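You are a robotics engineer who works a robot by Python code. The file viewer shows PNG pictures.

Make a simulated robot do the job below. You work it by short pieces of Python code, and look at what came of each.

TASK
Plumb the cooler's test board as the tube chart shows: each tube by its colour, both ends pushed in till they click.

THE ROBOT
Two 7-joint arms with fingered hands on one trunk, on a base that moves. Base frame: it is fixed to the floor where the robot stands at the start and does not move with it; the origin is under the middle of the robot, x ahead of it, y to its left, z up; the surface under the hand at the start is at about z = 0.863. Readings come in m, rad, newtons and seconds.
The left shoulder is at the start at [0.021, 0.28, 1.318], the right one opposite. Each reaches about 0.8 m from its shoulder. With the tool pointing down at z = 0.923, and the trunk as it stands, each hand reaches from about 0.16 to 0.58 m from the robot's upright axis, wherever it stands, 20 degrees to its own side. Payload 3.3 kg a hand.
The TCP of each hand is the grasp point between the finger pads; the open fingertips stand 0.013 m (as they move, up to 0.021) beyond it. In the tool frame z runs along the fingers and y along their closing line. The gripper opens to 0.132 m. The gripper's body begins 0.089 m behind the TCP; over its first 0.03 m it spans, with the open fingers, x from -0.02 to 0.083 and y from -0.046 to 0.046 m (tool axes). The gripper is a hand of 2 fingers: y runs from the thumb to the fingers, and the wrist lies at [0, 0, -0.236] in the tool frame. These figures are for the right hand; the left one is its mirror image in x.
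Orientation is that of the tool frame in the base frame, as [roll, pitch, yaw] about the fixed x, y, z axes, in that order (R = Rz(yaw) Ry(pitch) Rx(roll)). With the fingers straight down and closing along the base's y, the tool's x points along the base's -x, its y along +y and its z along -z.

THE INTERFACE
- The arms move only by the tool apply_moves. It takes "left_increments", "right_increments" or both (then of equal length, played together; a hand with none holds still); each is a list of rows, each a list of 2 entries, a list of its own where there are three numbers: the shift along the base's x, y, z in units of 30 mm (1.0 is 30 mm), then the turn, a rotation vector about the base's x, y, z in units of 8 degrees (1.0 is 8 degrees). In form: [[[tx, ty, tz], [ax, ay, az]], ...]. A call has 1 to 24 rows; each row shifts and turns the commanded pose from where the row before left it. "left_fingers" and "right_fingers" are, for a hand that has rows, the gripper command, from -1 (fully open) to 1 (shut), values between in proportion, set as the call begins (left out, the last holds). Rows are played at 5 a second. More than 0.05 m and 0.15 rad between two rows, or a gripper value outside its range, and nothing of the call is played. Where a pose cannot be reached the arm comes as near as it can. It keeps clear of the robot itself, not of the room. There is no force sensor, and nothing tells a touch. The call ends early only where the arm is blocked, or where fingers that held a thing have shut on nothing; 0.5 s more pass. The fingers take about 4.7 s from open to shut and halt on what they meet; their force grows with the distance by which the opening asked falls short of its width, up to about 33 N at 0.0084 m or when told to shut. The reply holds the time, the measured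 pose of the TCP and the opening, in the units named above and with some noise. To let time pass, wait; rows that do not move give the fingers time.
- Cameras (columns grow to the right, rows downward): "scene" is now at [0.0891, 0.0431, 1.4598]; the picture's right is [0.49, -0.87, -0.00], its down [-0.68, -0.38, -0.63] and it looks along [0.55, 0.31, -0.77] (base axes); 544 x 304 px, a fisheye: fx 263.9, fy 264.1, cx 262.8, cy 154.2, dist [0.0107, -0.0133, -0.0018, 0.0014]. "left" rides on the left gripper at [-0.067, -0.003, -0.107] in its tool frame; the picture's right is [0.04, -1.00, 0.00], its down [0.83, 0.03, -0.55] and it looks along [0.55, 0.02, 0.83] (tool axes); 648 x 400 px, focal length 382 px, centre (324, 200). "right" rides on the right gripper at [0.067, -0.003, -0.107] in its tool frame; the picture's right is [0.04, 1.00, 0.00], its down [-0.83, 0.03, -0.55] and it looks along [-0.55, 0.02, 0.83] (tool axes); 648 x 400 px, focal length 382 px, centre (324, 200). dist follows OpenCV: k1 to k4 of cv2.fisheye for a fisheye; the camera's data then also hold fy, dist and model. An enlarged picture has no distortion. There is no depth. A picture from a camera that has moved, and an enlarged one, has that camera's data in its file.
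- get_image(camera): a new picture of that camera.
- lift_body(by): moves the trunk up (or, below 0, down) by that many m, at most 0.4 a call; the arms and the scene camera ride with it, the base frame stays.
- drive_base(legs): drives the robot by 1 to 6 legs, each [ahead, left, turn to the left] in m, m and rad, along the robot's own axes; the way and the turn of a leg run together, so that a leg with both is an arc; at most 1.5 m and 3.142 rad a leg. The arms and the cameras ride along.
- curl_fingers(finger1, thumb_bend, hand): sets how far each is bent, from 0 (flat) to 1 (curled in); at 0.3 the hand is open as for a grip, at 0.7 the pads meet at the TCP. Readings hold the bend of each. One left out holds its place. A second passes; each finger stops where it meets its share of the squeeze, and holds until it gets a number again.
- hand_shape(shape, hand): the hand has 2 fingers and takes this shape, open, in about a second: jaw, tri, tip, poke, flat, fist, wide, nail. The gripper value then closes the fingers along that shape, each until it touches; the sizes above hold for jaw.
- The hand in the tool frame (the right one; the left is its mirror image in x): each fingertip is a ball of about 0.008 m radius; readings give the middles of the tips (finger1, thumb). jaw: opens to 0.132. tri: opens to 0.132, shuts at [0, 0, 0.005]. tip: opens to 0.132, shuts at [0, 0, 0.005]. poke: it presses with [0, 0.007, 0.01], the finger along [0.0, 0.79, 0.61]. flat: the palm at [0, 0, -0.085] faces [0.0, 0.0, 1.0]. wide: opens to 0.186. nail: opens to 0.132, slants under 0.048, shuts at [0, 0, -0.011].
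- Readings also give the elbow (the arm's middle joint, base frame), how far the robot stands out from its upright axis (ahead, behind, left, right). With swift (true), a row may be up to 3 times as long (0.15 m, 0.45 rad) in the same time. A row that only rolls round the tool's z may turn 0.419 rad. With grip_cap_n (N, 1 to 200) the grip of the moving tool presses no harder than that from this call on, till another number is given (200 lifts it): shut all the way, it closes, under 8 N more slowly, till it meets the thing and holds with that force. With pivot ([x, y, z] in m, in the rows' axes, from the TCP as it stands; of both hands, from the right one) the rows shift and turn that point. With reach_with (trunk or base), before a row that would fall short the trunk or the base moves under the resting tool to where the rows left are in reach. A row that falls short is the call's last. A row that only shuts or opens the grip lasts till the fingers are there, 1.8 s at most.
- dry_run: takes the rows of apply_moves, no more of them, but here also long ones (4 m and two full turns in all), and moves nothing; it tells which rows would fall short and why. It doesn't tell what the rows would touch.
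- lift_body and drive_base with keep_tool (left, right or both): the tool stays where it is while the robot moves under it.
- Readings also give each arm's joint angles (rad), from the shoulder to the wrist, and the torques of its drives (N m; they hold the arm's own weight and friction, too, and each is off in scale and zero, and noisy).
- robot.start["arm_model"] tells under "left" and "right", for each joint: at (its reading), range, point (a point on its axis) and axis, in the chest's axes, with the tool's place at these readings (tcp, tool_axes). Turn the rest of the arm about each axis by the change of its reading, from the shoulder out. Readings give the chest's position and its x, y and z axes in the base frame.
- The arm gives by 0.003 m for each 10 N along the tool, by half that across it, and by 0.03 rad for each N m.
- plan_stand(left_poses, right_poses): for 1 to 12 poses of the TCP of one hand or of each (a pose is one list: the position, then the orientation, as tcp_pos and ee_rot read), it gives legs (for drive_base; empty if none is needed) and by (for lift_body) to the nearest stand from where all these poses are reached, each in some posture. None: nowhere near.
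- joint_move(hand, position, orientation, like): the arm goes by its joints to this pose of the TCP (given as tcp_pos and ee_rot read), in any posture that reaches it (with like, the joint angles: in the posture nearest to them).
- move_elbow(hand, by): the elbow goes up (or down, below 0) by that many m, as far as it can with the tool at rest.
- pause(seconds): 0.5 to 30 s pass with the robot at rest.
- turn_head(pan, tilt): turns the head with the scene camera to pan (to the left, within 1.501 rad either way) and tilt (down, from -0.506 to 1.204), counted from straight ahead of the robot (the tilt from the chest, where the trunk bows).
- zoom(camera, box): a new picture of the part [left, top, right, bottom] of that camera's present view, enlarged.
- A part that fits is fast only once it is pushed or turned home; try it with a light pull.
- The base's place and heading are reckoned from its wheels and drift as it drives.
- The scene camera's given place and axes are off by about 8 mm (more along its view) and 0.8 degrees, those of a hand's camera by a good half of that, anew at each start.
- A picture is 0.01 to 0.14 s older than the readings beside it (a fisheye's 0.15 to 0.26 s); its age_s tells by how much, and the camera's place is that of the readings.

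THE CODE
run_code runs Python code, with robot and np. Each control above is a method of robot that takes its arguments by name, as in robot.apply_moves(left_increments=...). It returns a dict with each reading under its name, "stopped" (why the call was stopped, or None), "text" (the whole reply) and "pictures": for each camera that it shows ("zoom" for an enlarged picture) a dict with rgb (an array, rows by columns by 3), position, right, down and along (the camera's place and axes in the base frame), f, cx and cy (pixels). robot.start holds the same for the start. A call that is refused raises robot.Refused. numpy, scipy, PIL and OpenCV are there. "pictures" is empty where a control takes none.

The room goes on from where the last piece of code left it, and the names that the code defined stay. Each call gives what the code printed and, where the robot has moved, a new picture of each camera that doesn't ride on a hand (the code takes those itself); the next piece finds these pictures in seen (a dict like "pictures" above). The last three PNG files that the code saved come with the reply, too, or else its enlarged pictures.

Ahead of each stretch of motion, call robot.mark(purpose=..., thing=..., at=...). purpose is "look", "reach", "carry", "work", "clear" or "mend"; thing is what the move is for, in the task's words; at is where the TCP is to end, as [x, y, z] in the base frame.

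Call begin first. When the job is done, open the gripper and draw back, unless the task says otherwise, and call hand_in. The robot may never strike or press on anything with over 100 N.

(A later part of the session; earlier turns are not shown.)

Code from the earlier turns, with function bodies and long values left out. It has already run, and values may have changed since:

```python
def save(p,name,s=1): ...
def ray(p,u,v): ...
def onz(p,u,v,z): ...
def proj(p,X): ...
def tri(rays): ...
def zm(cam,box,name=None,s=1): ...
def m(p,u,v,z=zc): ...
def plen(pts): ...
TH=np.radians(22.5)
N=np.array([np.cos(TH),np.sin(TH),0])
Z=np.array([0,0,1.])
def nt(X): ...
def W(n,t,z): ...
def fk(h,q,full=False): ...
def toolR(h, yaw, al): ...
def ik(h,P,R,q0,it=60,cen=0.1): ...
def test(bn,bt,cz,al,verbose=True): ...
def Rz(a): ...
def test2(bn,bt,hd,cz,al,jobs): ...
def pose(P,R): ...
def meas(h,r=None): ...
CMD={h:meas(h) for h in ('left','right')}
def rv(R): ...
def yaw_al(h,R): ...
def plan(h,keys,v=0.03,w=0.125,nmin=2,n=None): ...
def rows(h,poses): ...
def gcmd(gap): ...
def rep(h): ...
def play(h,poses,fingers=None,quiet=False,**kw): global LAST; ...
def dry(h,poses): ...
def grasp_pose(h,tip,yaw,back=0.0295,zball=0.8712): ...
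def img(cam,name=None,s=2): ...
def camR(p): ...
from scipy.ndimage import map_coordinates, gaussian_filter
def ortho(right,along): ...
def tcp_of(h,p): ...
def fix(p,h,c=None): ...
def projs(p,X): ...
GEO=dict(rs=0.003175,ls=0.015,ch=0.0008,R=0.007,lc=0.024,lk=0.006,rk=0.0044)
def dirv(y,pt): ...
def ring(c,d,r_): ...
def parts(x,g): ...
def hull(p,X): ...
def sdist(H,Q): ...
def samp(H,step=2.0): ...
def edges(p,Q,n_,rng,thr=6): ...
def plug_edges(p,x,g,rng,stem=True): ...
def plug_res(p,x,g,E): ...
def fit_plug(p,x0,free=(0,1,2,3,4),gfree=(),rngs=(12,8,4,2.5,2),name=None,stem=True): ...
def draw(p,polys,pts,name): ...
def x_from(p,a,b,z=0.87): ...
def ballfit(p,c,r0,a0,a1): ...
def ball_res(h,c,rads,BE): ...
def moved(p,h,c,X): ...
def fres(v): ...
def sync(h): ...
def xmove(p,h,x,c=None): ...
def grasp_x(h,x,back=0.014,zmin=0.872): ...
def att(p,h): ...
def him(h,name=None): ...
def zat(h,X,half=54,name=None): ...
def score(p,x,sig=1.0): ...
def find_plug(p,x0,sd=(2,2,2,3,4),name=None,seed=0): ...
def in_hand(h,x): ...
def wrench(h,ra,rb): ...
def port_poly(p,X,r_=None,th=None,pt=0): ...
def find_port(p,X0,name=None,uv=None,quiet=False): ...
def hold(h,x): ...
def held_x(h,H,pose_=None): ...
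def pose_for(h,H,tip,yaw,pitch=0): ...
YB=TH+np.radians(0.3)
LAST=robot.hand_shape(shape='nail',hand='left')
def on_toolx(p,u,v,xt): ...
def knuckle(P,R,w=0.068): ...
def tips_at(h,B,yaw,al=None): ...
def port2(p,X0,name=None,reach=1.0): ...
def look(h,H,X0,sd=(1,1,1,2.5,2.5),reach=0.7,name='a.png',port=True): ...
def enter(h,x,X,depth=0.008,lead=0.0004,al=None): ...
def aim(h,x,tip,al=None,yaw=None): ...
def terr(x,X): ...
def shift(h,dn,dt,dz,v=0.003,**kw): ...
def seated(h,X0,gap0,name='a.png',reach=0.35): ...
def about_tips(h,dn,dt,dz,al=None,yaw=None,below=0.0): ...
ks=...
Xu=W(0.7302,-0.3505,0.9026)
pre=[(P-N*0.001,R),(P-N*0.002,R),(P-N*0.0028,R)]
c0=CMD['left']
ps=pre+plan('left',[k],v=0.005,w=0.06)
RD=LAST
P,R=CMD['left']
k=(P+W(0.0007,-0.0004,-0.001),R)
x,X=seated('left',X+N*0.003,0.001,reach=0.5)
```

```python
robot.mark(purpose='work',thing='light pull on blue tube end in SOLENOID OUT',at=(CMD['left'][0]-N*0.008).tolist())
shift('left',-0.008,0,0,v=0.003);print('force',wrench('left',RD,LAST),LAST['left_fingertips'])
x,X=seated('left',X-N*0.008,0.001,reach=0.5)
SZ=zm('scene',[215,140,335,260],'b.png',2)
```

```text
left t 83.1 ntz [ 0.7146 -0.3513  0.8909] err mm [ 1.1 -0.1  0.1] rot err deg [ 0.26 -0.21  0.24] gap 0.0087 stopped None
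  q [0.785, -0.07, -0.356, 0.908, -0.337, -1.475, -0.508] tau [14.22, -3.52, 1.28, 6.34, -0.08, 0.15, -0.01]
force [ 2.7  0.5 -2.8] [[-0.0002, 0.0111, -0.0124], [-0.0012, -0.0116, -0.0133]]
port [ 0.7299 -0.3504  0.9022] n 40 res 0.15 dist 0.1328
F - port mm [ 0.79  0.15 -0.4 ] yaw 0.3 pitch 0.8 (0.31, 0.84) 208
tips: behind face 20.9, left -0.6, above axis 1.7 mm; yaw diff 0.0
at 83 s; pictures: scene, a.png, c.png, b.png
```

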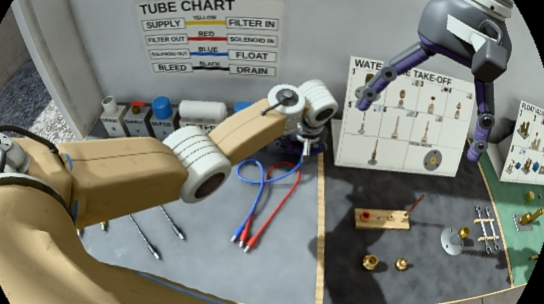

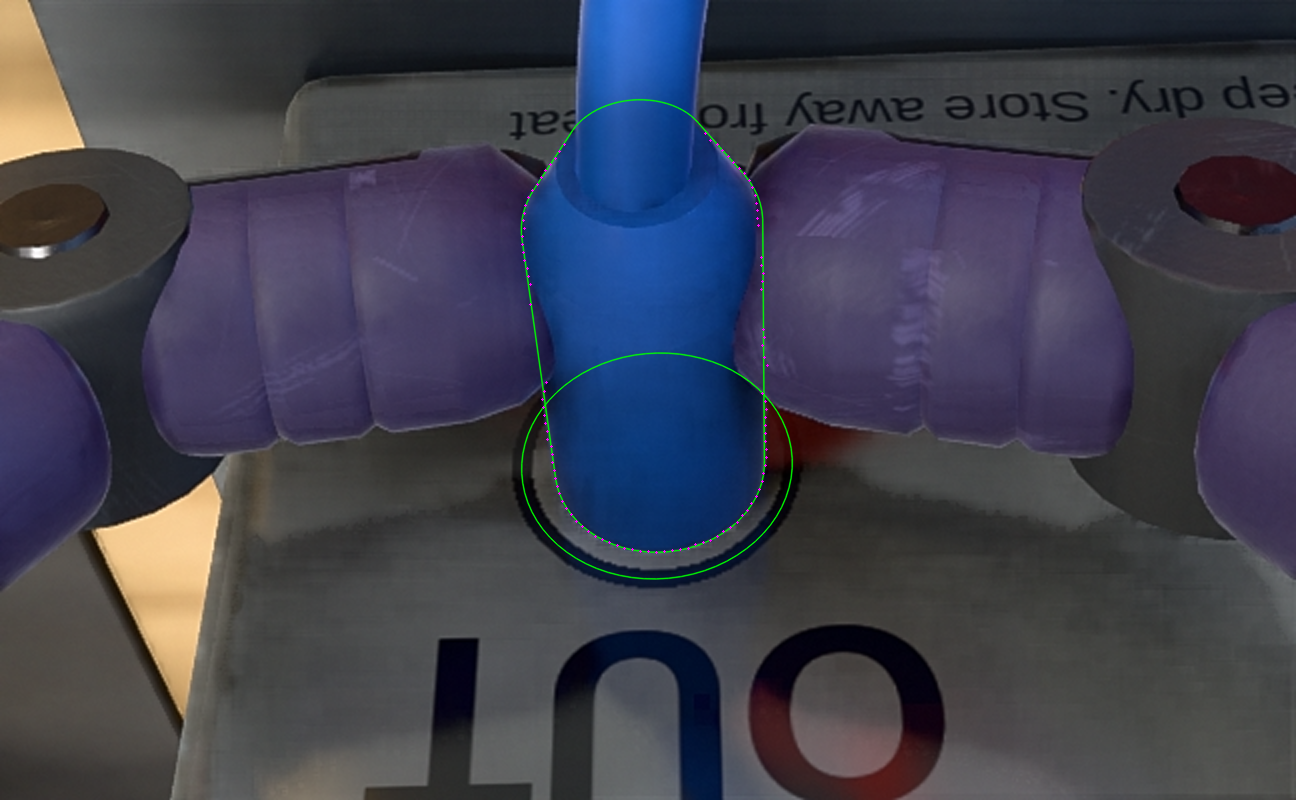

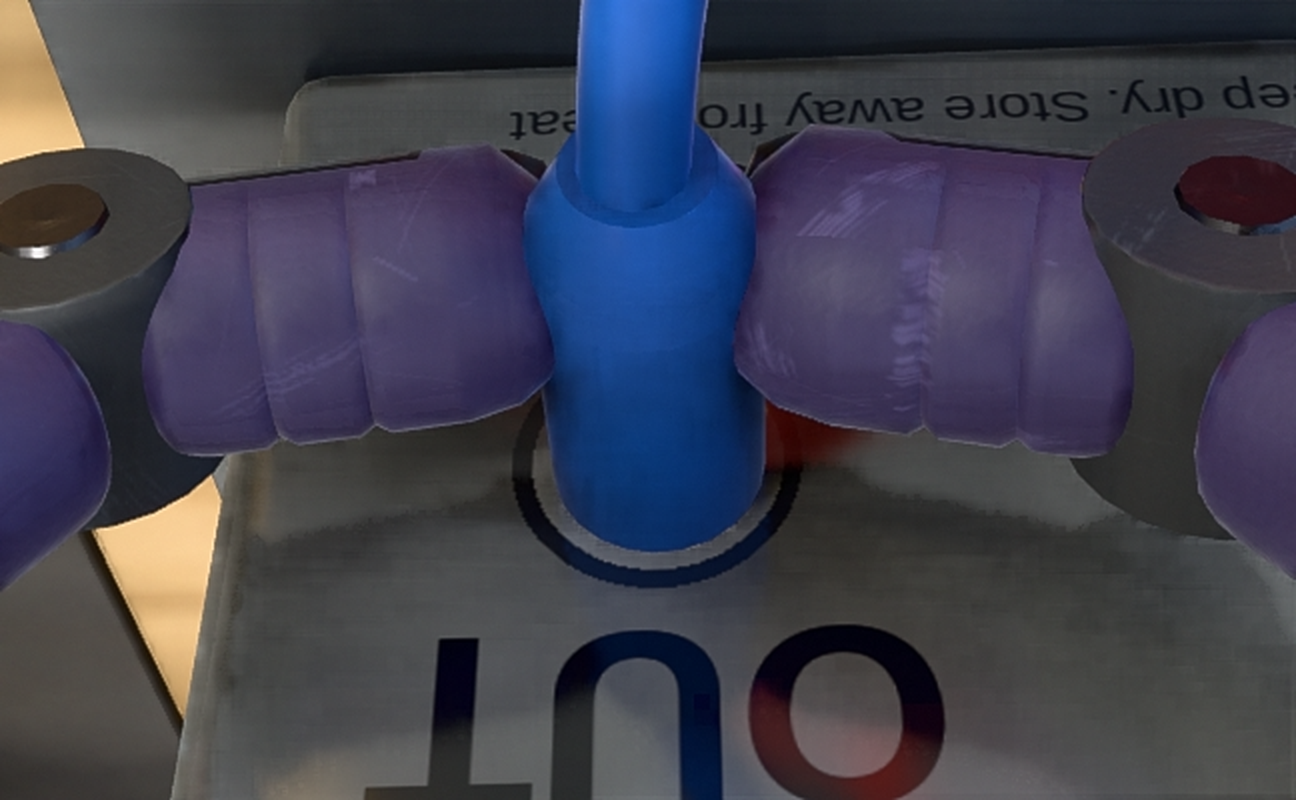

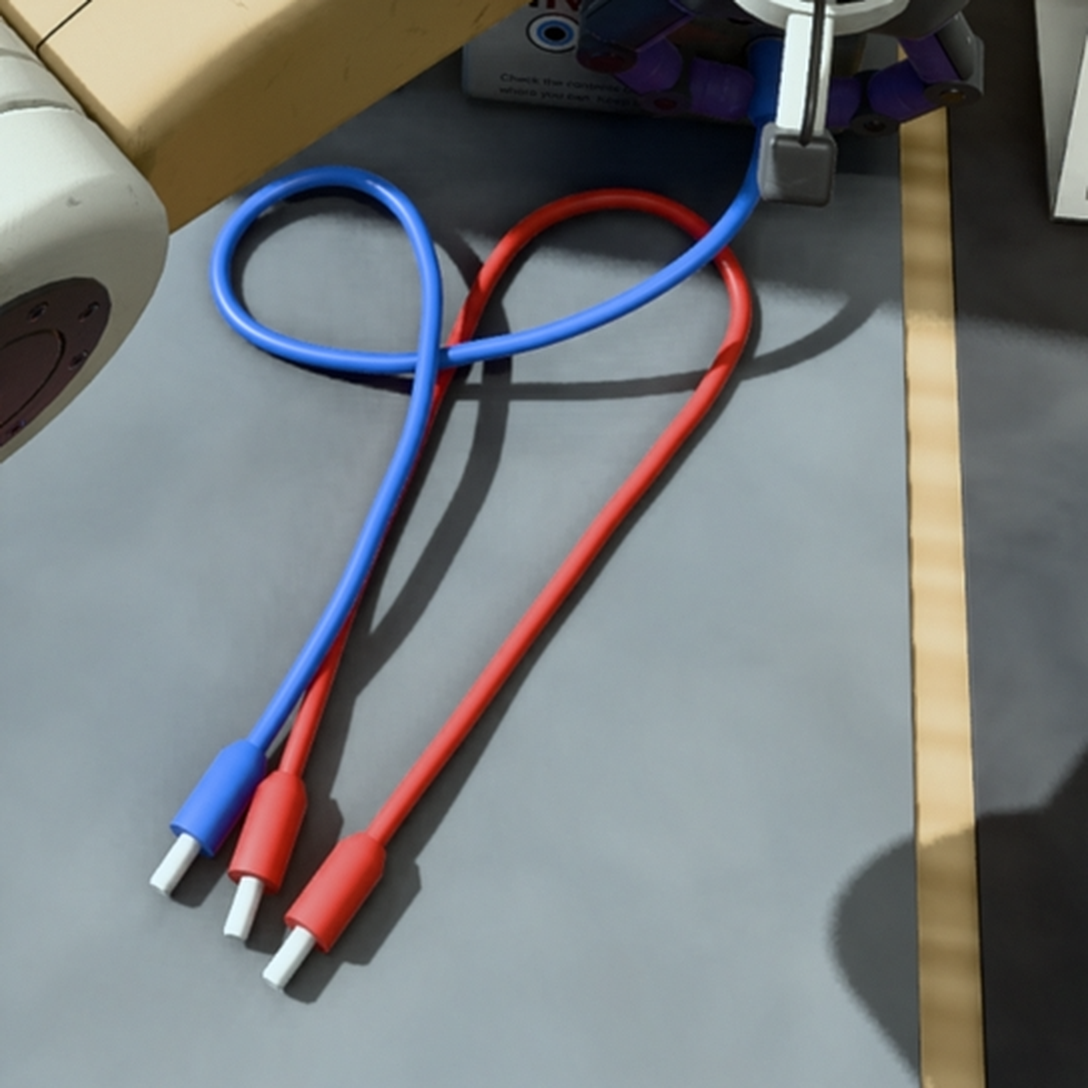

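```python
shift('left',-0.0018,0,0,v=0.003);print('force',wrench('left',RD,LAST),LAST['left_fingertips'])
x,X=seated('left',X-N*0.0015,0.001,reach=0.5)
for k,a,b in [('B1',(161,884),(257,744)),('R1',(236,935),(291,773)),('R2',(273,982),(376,838))]:
    x_=x_from(SZ,a,b);x_,g,E,q=fit_plug(SZ,x_,free=(0,1,3),rngs=(3,2,2));print(k,nt(x_[:3]),np.degrees(x_[3]-TH)%360,q);globals()['s'+k]=x_
```

```text
left t 83.7 ntz [ 0.7142 -0.351   0.8908] err mm [ 2.5  0.1 -0. ] rot err deg [ 0.15 -0.15  0.21] gap 0.0087 stopped None
  q [0.782, -0.07, -0.353, 0.915, -0.339, -1.478, -0.506] tau [12.18, -4.72, 1.08, 5.65, -0.37, -0.26, 0.01]
force [ 6.3  0.6 -1.9] [[-0.0002, 0.0111, -0.0124], [-0.0012, -0.0116, -0.0133]]
port [ 0.7282 -0.3506  0.9023] n 41 res 0.18 dist 0.1329
F - port mm [ 2.85  0.12 -1.45] yaw 0.2 pitch 3.2 (0.37, 0.8) 211
tips: behind face 23.0, left -0.4, above axis 3.6 mm; yaw diff -0.1
B1 [ 0.463 -0.206  0.87 ] 155.84481216337426 (0.24, 0.96)
R1 [ 0.4539 -0.2244  0.87  ] 170.5328007595286 (0.26, 0.96)
R2 [ 0.4416 -0.2407  0.87  ] 151.9212370891251 (0.26, 1.0)
at 84 s; pictures: scene, a.png, c.png
```

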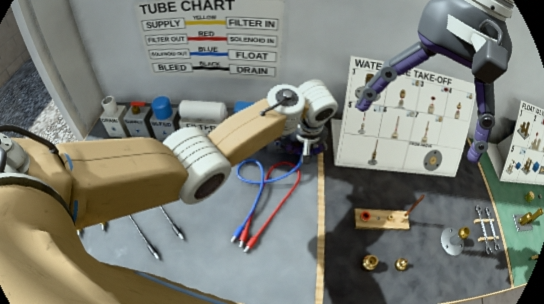

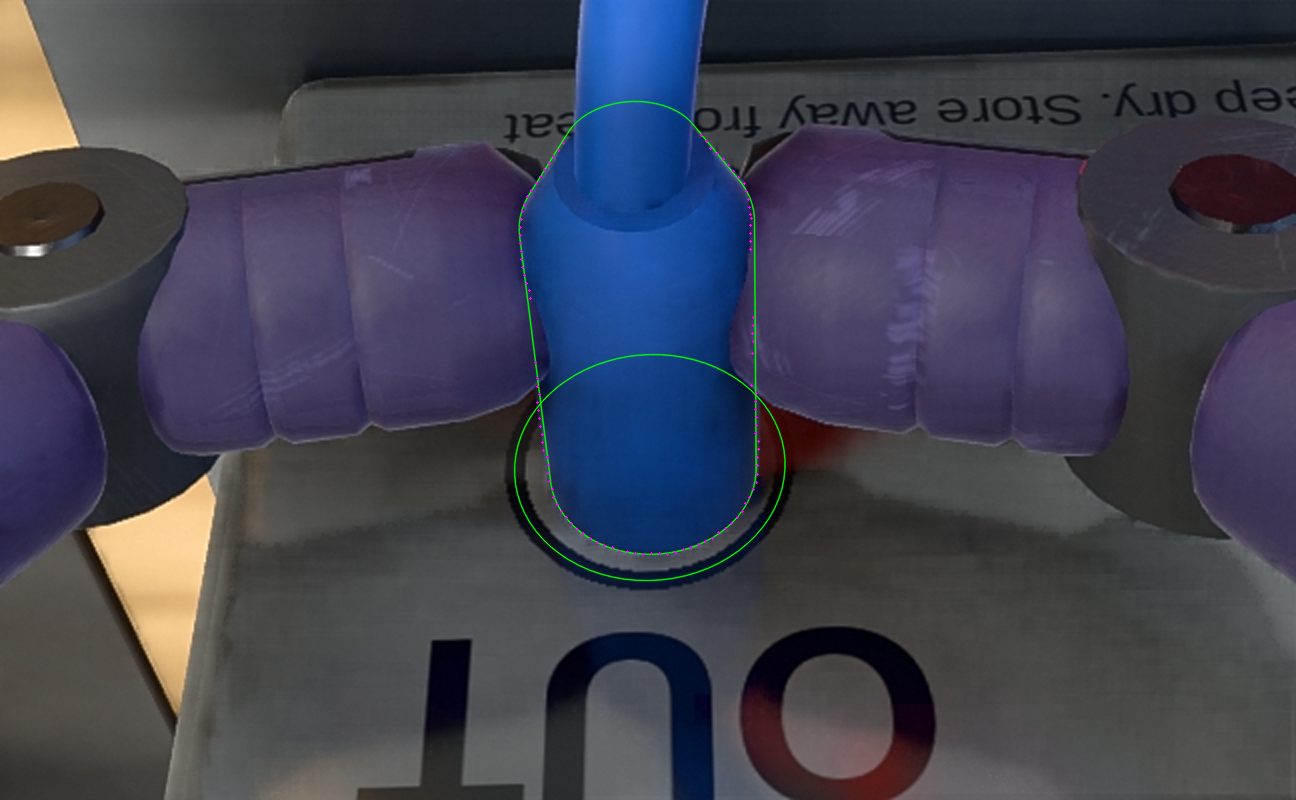

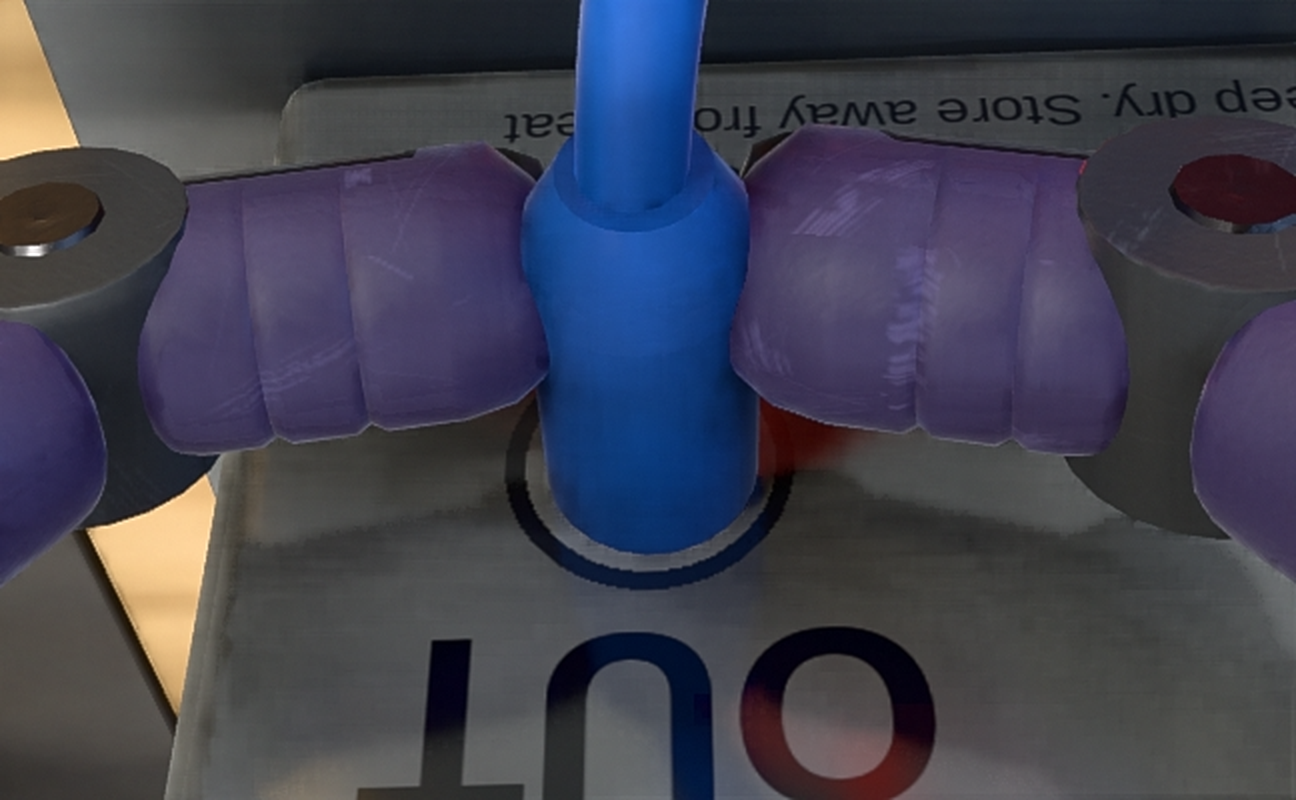

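```python
def seated(h,X0,gap0,name='a.png',reach=0.5):
    p=zat(h,X0-N*(gap0+0.006),125);X=port2(p,X0,reach=reach);dB=dirv(YB,0)
    def sc(g):
        H_=hull(p,parts(np.r_[X-dB*g,YB,0.01],GEO)[0]);Q,n_=samp(H_,1.5);ax=projs(p,X+dB*0.01)[0]-projs(p,X)[0];ax/=np.linalg.norm(ax);k=n_@ax>0.35
        im=gaussian_filter(np.sqrt(np.asarray(p['rgb'],float)+5),(0.7,0.7,0)) if 'sq' not in p else p['sq'];p['sq']=im
        v=lambda U:np.stack([map_coordinates(im[...,c],[U[:,1]-.5,U[:,0]-.5],order=1,mode='nearest') for c in range(3)],1)
        return np.linalg.norm(v(Q[k]+n_[k])-v(Q[k]-n_[k]),axis=1).mean()
    gs=np.arange(-0.0006,0.013,0.0001);S=np.array([sc(g) for g in gs]);g=gs[S.argmax()];x=np.r_[X-dB*g,YB,0.01]
    draw(p,[hull(p,parts(x,GEO)[0]),port_poly(p,X)],[],name);save(p,'c.png',2)
    print('GAP mm',round(g*1000,1));in_hand(h,x);globals()['GAP']=g
    return x,X
x,X=seated('left',X,0.001)
A=m(SZ,375,528,z=0.881);Bq=m(SZ,352,590,z=0.877);Aq=m(SZ,395,470,z=0.884);yw=np.arctan2(*(Bq-Aq)[[1,0]]);print(nt(A),np.degrees(yw-TH))
AL=np.radians(3)
P,R=CMD['left']
ks=[(P+W(-0.004,0,0.025),R),tips_at('left',W(0.63,-0.30,0.95),TH-np.radians(95),np.radians(5)),tips_at('left',A+Z*0.035,yw)]
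ps=plan('left',ks,v=0.025,w=0.145);print(len(ps))
def dry2(h,ps):
    st=int(np.ceil(len(ps)/24));q=ps[::-1][::st][::-1];dry(h,q)
dry2('left',ps)
```

```text
port [ 0.7282 -0.3506  0.9023] n 43 res 0.17 dist 0.1329
GAP mm -0.1
tips: behind face 20.4, left -0.3, above axis 1.1 mm; yaw diff 0.0
[ 0.5568 -0.2439  0.881 ] -192.28972249598368
26
13 every row is in reach
left fingertips at the last pose, as now bent (base frame): [[0.606, -0.002, 0.918], [0.61, -0.025, 0.919]]
at 84 s; pictures: scene, a.png, c.png
```

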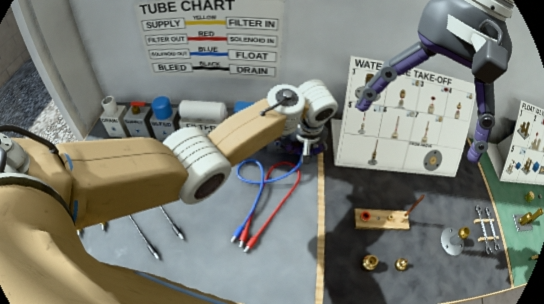

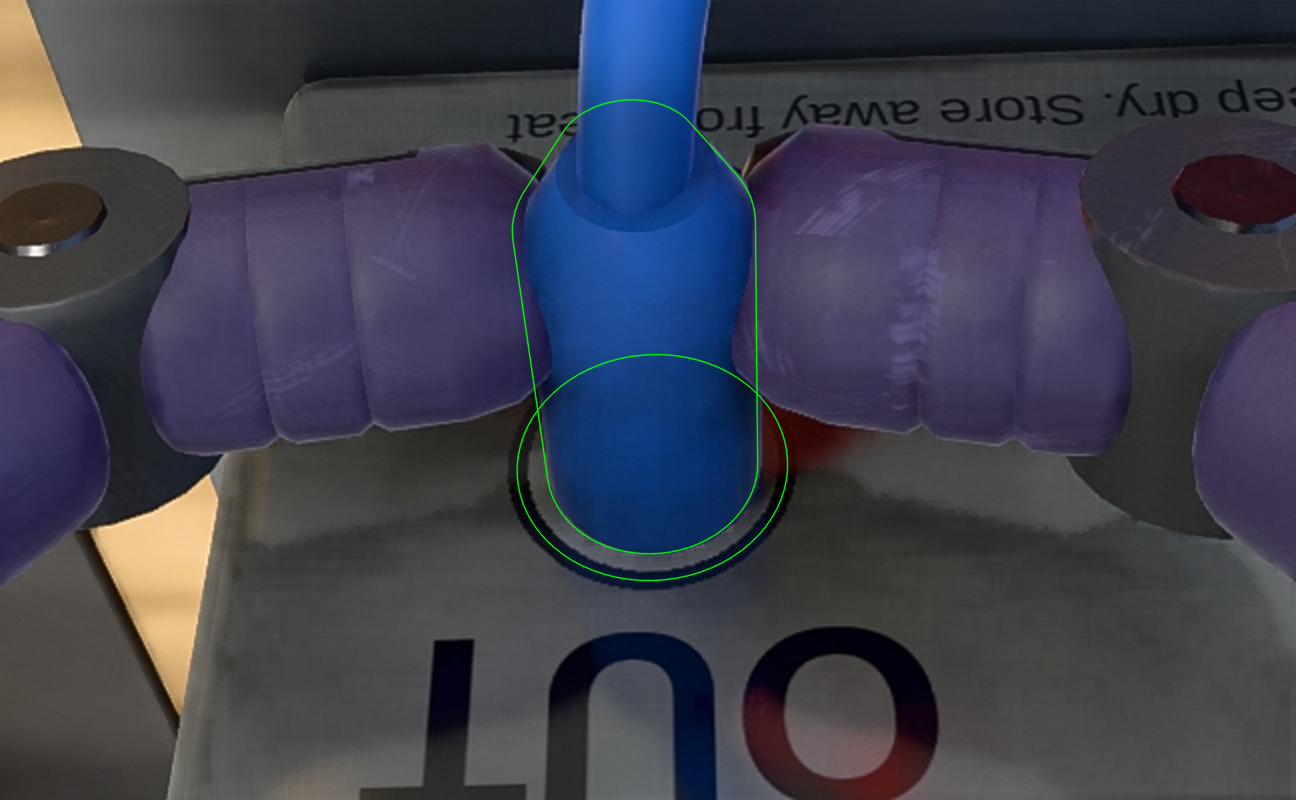

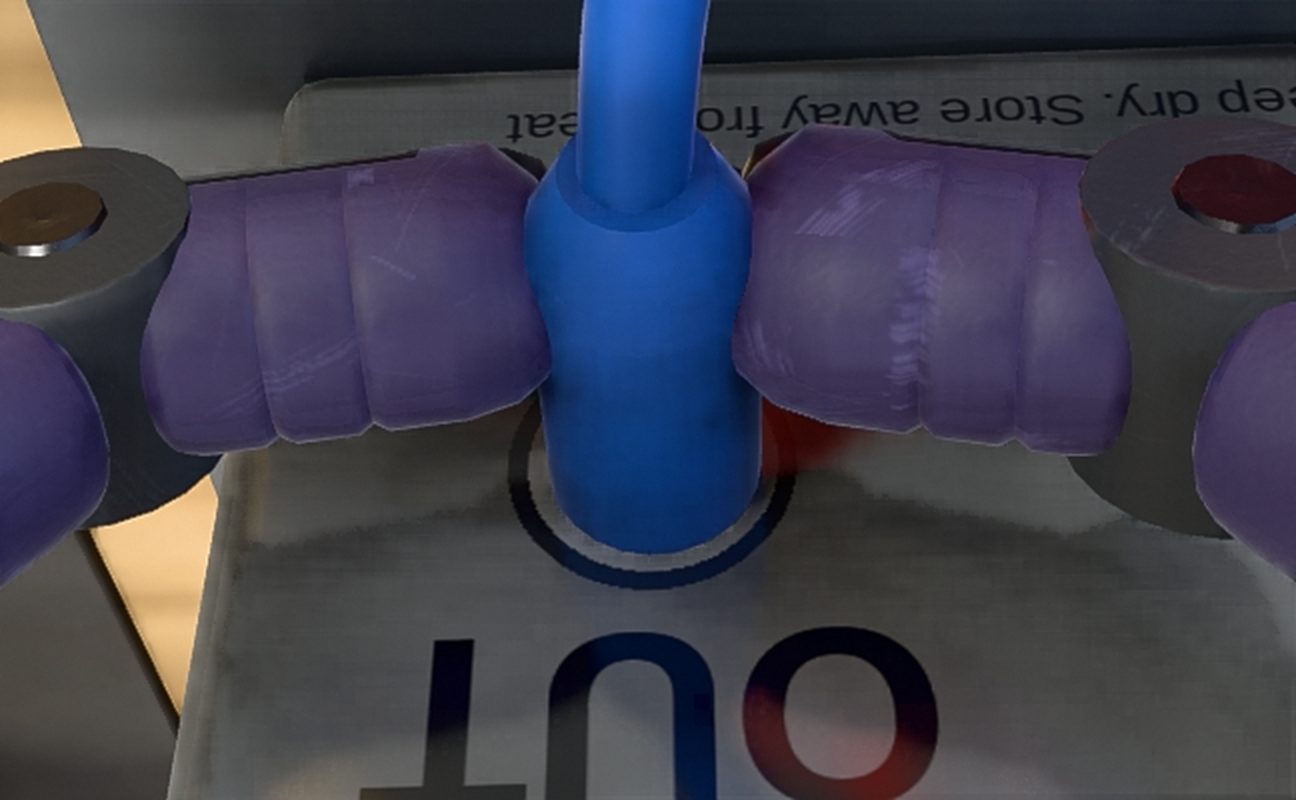

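```python
def clear(h,ps):
    s_=1 if h=='right' else -1;pts=[]
    for y,z,xs in [(0.047,-0.016,(-.011,.011)),(0.065,-0.05,(-.012,.012)),(0.046,-0.089,(-.022,.022)),(0.015,-0.095,(s_*0.083,)),(0.04,-0.14,(-.04,.04))]:
        pts+=[(x_,sy*y,z) for x_ in xs for sy in(-1,1)]
    pts=np.array(pts);o=[]
    for P,R in ps:
        Q=P+pts@R.T;lim=np.where(Q[:,2]<0.965,0.731,np.where(Q[:,2]<1.025,0.734,0.9));o.append((lim-Q@N).min())
    return (np.array(o)*1000).round().astype(int)
def release(h,gap=0.026,up=0.028,back=0.008,thing=''):
    P,R=CMD[h];c0=CMD[h];pre=[(P+N*0.001,R),(P+N*0.0015,R),(P+N*0.0015,R)];CMD[h]=pre[-1];ps=pre+plan(h,[(P+W(-back,0,up),R)],v=0.012);CMD[h]=c0
    robot.mark(purpose='clear',thing=thing,at=ps[-1][0].tolist())
    play(h,ps,fingers=gcmd(gap))
release('left',thing='blue tube end in SOLENOID OUT')
ps=plan('left',ks[1:],v=0.03,w=0.148);print(len(ps),clear('left',ps))
robot.mark(purpose='reach',thing='blue tube near its second end',at=(ps[-1][0]-Z*0.035).tolist())
def go(h,ps,**kw):
    if len(ps)<=24:return play(h,ps,**kw)
    k=len(ps)//2;play(h,ps[:k],quiet=True,**kw)
    if not LAST['stopped']:return play(h,ps[k:])
assert clear('left',ps).min()>2
go('left',ps)
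L7=him('left','a.png');SZ=zm('scene',[215,140,335,260],'b.png',2)
print('raw off',nt(L7['raw'][0]-CMD['left'][0])*1000,np.degrees(nt(rv(L7['raw'][1]@CMD['left'][1].T))))
```

```text
left t 86.6 ntz [ 0.7034 -0.3516  0.9197] err mm [-0.3 -0.5  0.9] rot err deg [ 0.15 -0.21 -0.02] gap 0.0256 stopped None
  q [0.749, -0.084, -0.305, 1.066, -0.377, -1.613, -0.501] tau [14.23, -2.74, 1.25, 5.41, 0.16, 0.13, 0.04]
25 [21 20 20 20 18 17 17 18 21 25 30 36 41 48 56 64 62 61 62 64 69 75 82 86 89]
left t 95.0 ntz [ 0.5556 -0.2452  0.905 ] err mm [-0.7 -1.7 -0.3] rot err deg [-0.17  0.19 -0.37] gap 0.0256 stopped None
  q [1.618, 0.396, -2.119, 1.703, -1.042, 0.021, -1.681] tau [12.84, -0.67, 4.97, 0.6, 0.06, 0.15, 0.02]
raw off [-0.9771 -1.6612  0.976 ] [-0.2211  0.1777 -0.4399]
at 95 s; pictures: scene, a.png, b.png
```

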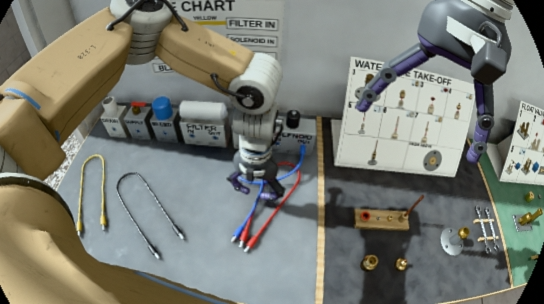

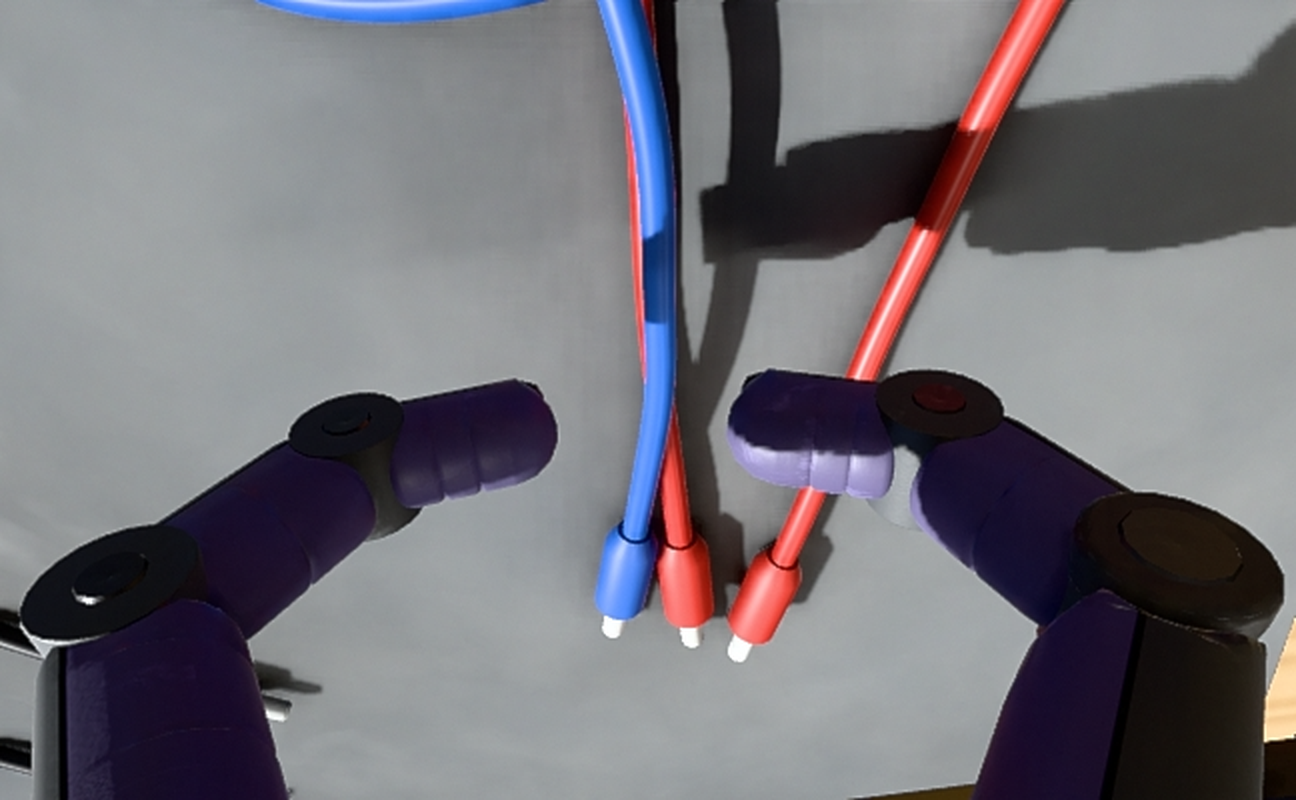

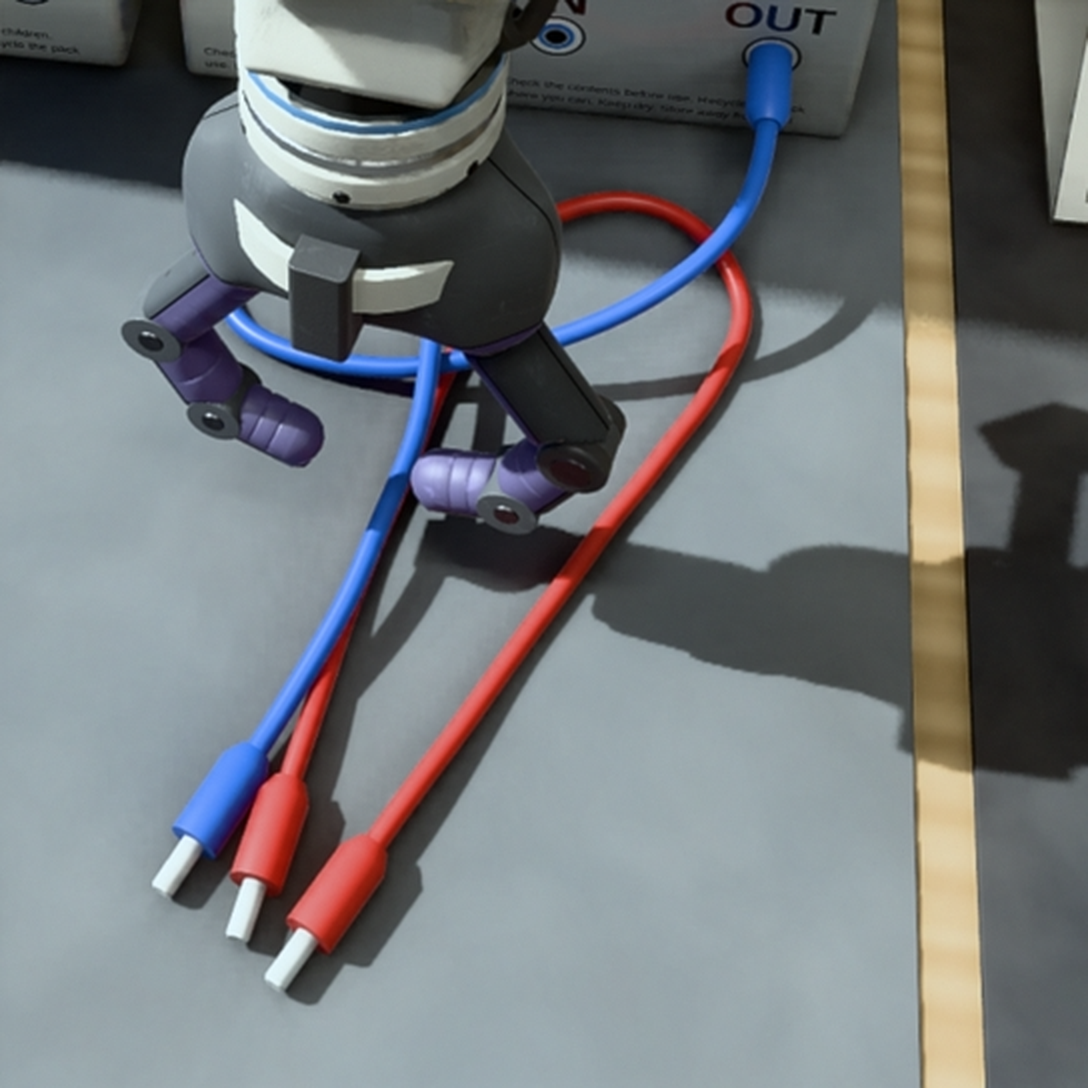

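```python
def tube3d(p,maskf,vs):
    im=gaussian_filter(np.asarray(p['rgb'],float),(1.5,0.5,0));M=maskf(im);out=[]
    def lr(v):
        j=np.where(M[v]>0)[0];a,b=j[0],j[-1]
        return a+0.5-M[v,a]/(M[v,a]-M[v,a-1]),b+0.5+M[v,b]/(M[v,b]-M[v,b+1])
    for v in vs:
        vv=np.arange(v-14,v+15);E=np.array([lr(i) for i in vv]);nrm=[]
        for s_ in (0,1):
            c=np.polyfit(vv+.5,E[:,s_],1);n_=np.cross(ray(p,np.polyval(c,v-10),v-10)[1],ray(p,np.polyval(c,v+10),v+10)[1]);nrm.append(n_/np.linalg.norm(n_))
        o,d=ray(p,E.mean(),v+.5);s_=(abs(d@nrm[0])+abs(d@nrm[1]))/2;out.append(o+d*0.003175/s_)
    return np.array(out)
blue=lambda im:(im[...,2]-im[...,0])/(im.sum(2)+30)-0.14
TB=[]
for v0 in (120,185,240):
    p=att(zm('left',[326-54,v0-33,326+54,v0+33],'a.png' if v0==185 else None,2),'left');TB+=list(tube3d(p,blue,[50,150,250,340] if v0<240 else [50,150,250,320]))
TB=np.array(TB)
for q in TB:print(nt(q))
p=zat('left',W(0.463,-0.222,0.87),70)
for k,a,b in [('B1',(612,630),(637,535)),('R1',(692,640),(680,540)),('R2',(739,654),(785,560))]:
    globals()['x'+k]=find_plug(p,x_from(L7,a,b),sd=(1.5,1.5,1,3,2),name='b.png')
```

```text
Traceback (most recent call last):
  File "code47", line 16, in <module>
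    p=att(zm('left',[326-54,v0-33,326+54,v0+33],'a.png' if v0==185 else None,2),'left');TB+=list(tube3d(p,blue,[50,150,250,340] if v0<240 else [50,150,250,320]))
                                                                                                 ~~~~~~^^^^^^^^^^^^^^^^^^^^^^^^^^^^^^^^^^^^^^^^^^^^^^^^^^^^^^^^^
  File "code47", line 8, in tube3d
    vv=np.arange(v-14,v+15);E=np.array([lr(i) for i in vv]);nrm=[]
                                        ~~^^^
  File "code47", line 6, in lr
    return a+0.5-M[v,a]/(M[v,a]-M[v,a-1]),b+0.5+M[v,b]/(M[v,b]-M[v,b+1])
                                                               ~^^^^^^^
IndexError: index 648 is out of bounds for axis 1 with size 648
at 95 s; pictures: a.png
```

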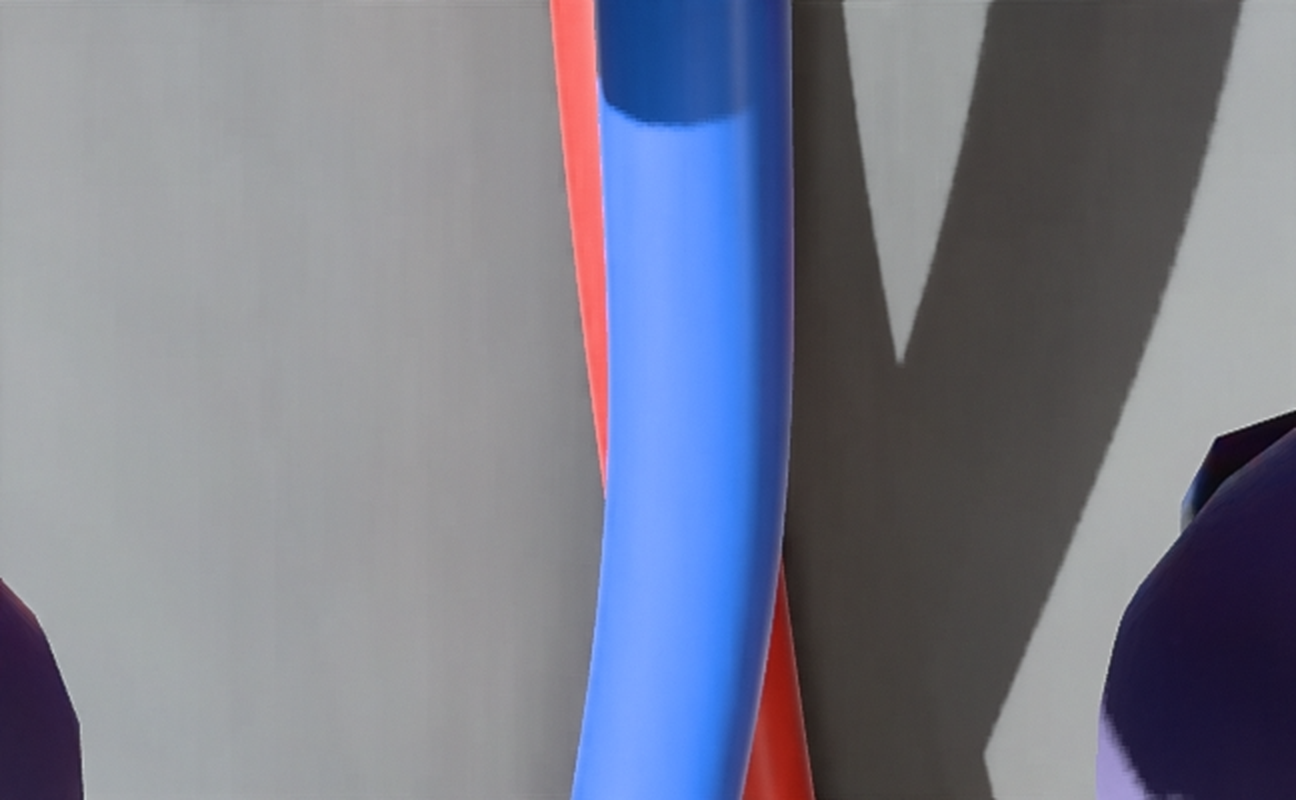

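```python
def blue(im):
    M=(im[...,2]-im[...,0])/(im.sum(2)+30)-0.16;M[:,:170]=-1;M[:,480:]=-1;return M
TB=[]
for v0 in (120,185,240):
    p=att(zm('left',[326-54,v0-33,326+54,v0+33]),'left');TB+=list(tube3d(p,blue,[50,150,250,340] if v0<240 else [50,150,250,320]))
TB=np.array(TB)
for q in TB:print(nt(q))
p=zat('left',W(0.463,-0.222,0.87),70)
for k,a,b in [('B1',(612,630),(637,535)),('R1',(692,640),(680,540)),('R2',(739,654),(785,560))]:
    globals()['x'+k]=find_plug(p,x_from(L7,a,b),sd=(1.5,1.5,1,3,2),name='b.png')
```

```text
[ 0.5795 -0.2527  0.8804]
[ 0.5726 -0.2512  0.8783]
[ 0.5638 -0.2491  0.8734]
[ 0.5568 -0.2473  0.872 ]
[ 0.5502 -0.2458  0.8736]
[ 0.5409 -0.2437  0.8715]
[ 0.5327 -0.2415  0.8719]
[ 0.5237 -0.2384  0.8705]
[ 0.5197 -0.2368  0.87  ]
[ 0.5054 -0.2315  0.8645]
[ 0.4874 -0.2247  0.8568]
[ 0.4868 -0.2231  0.8646]
plug F [ 0.4625 -0.2123  0.8696] yaw-TH 156.43 pitch -2.51 (0.25, 0.98) [0.84, 0.84, 0.84]
plug F [ 0.4538 -0.2302  0.8694] yaw-TH 171.68 pitch -0.53 (0.25, 0.95) [0.83, 0.83, 0.83]
plug F [ 0.4415 -0.2461  0.8687] yaw-TH 153.38 pitch -0.1 (0.25, 0.91) [0.77, 0.77, 0.77]
at 95 s; pictures: b.png
```

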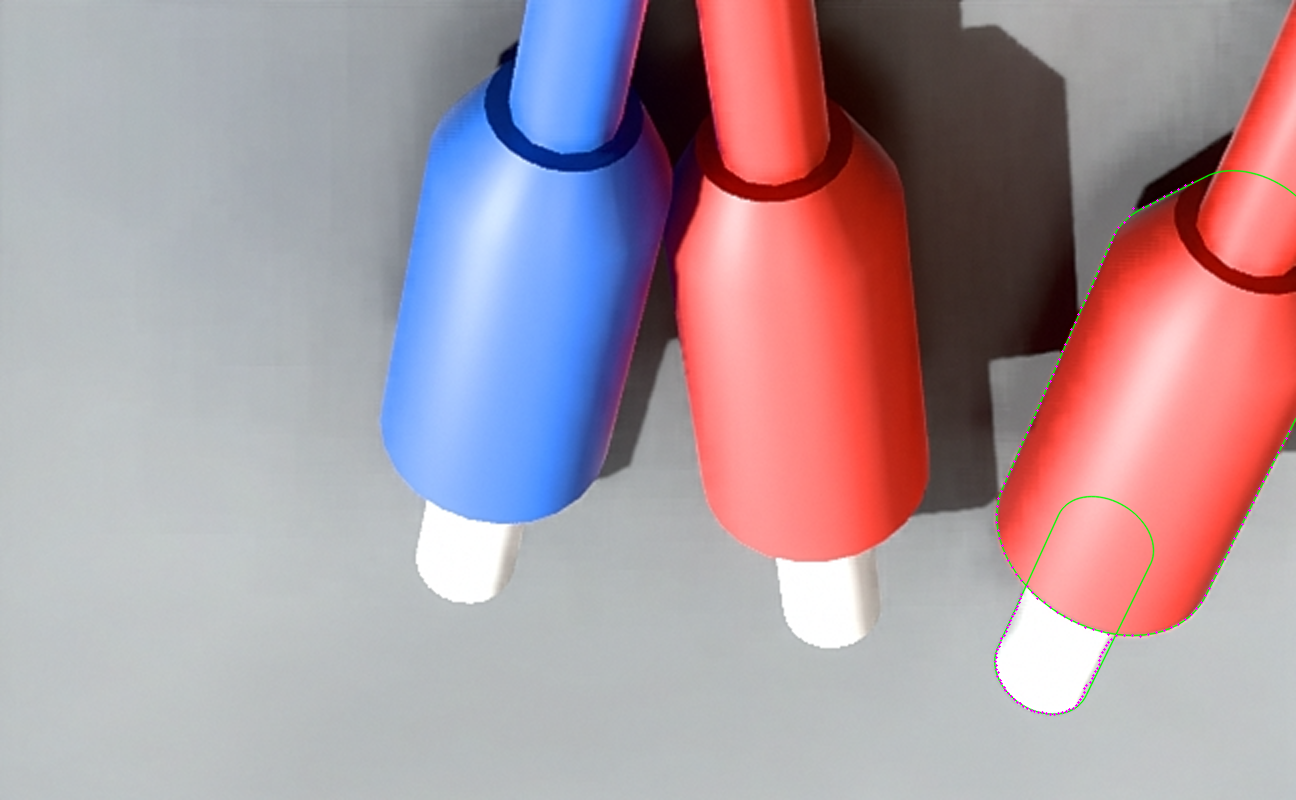

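```python
yw=TH+np.radians(166)
k=tips_at('left',W(0.553,-0.2463,0.8795),yw)
robot.mark(purpose='reach',thing='blue tube near its second end',at=k[0].tolist())
play('left',plan('left',[k],v=0.012),fingers=gcmd(0.018))
p=zat('left',W(0.553,-0.2463,0.88),110,'a.png')
play('left',[k],fingers=1,grip_cap_n=10);print(LAST['left_fingertips'])
p=zat('left',W(0.553,-0.2463,0.88),110,'b.png')
SZ=zm('scene',[235,180,295,240],'c.png',2)
```

```text
left t 97.0 ntz [ 0.5532 -0.2456  0.8695] err mm [0.7 0.3 0.7] rot err deg [-0.14  0.54  0.03] gap 0.0168 stopped None
  q [1.531, 0.361, -2.149, 1.614, -0.984, -0.01, -1.747] tau [12.89, 0.16, 4.82, 0.38, 0.08, 0.2, 0.0]
left t 98.7 ntz [ 0.5537 -0.2469  0.8707] err mm [ 1.1 -1.   1.9] rot err deg [-0.14  0.54  0.03] gap 0.0 stopped None
  q [1.531, 0.36, -2.147, 1.614, -0.986, -0.01, -1.745] tau [13.31, -0.28, 4.89, 0.43, 0.0, 0.15, 0.01]
[[0.0002, 0.0095, -0.0095], [0.0004, -0.009, -0.0097]]
at 99 s; pictures: scene, a.png, b.png, c.png
```

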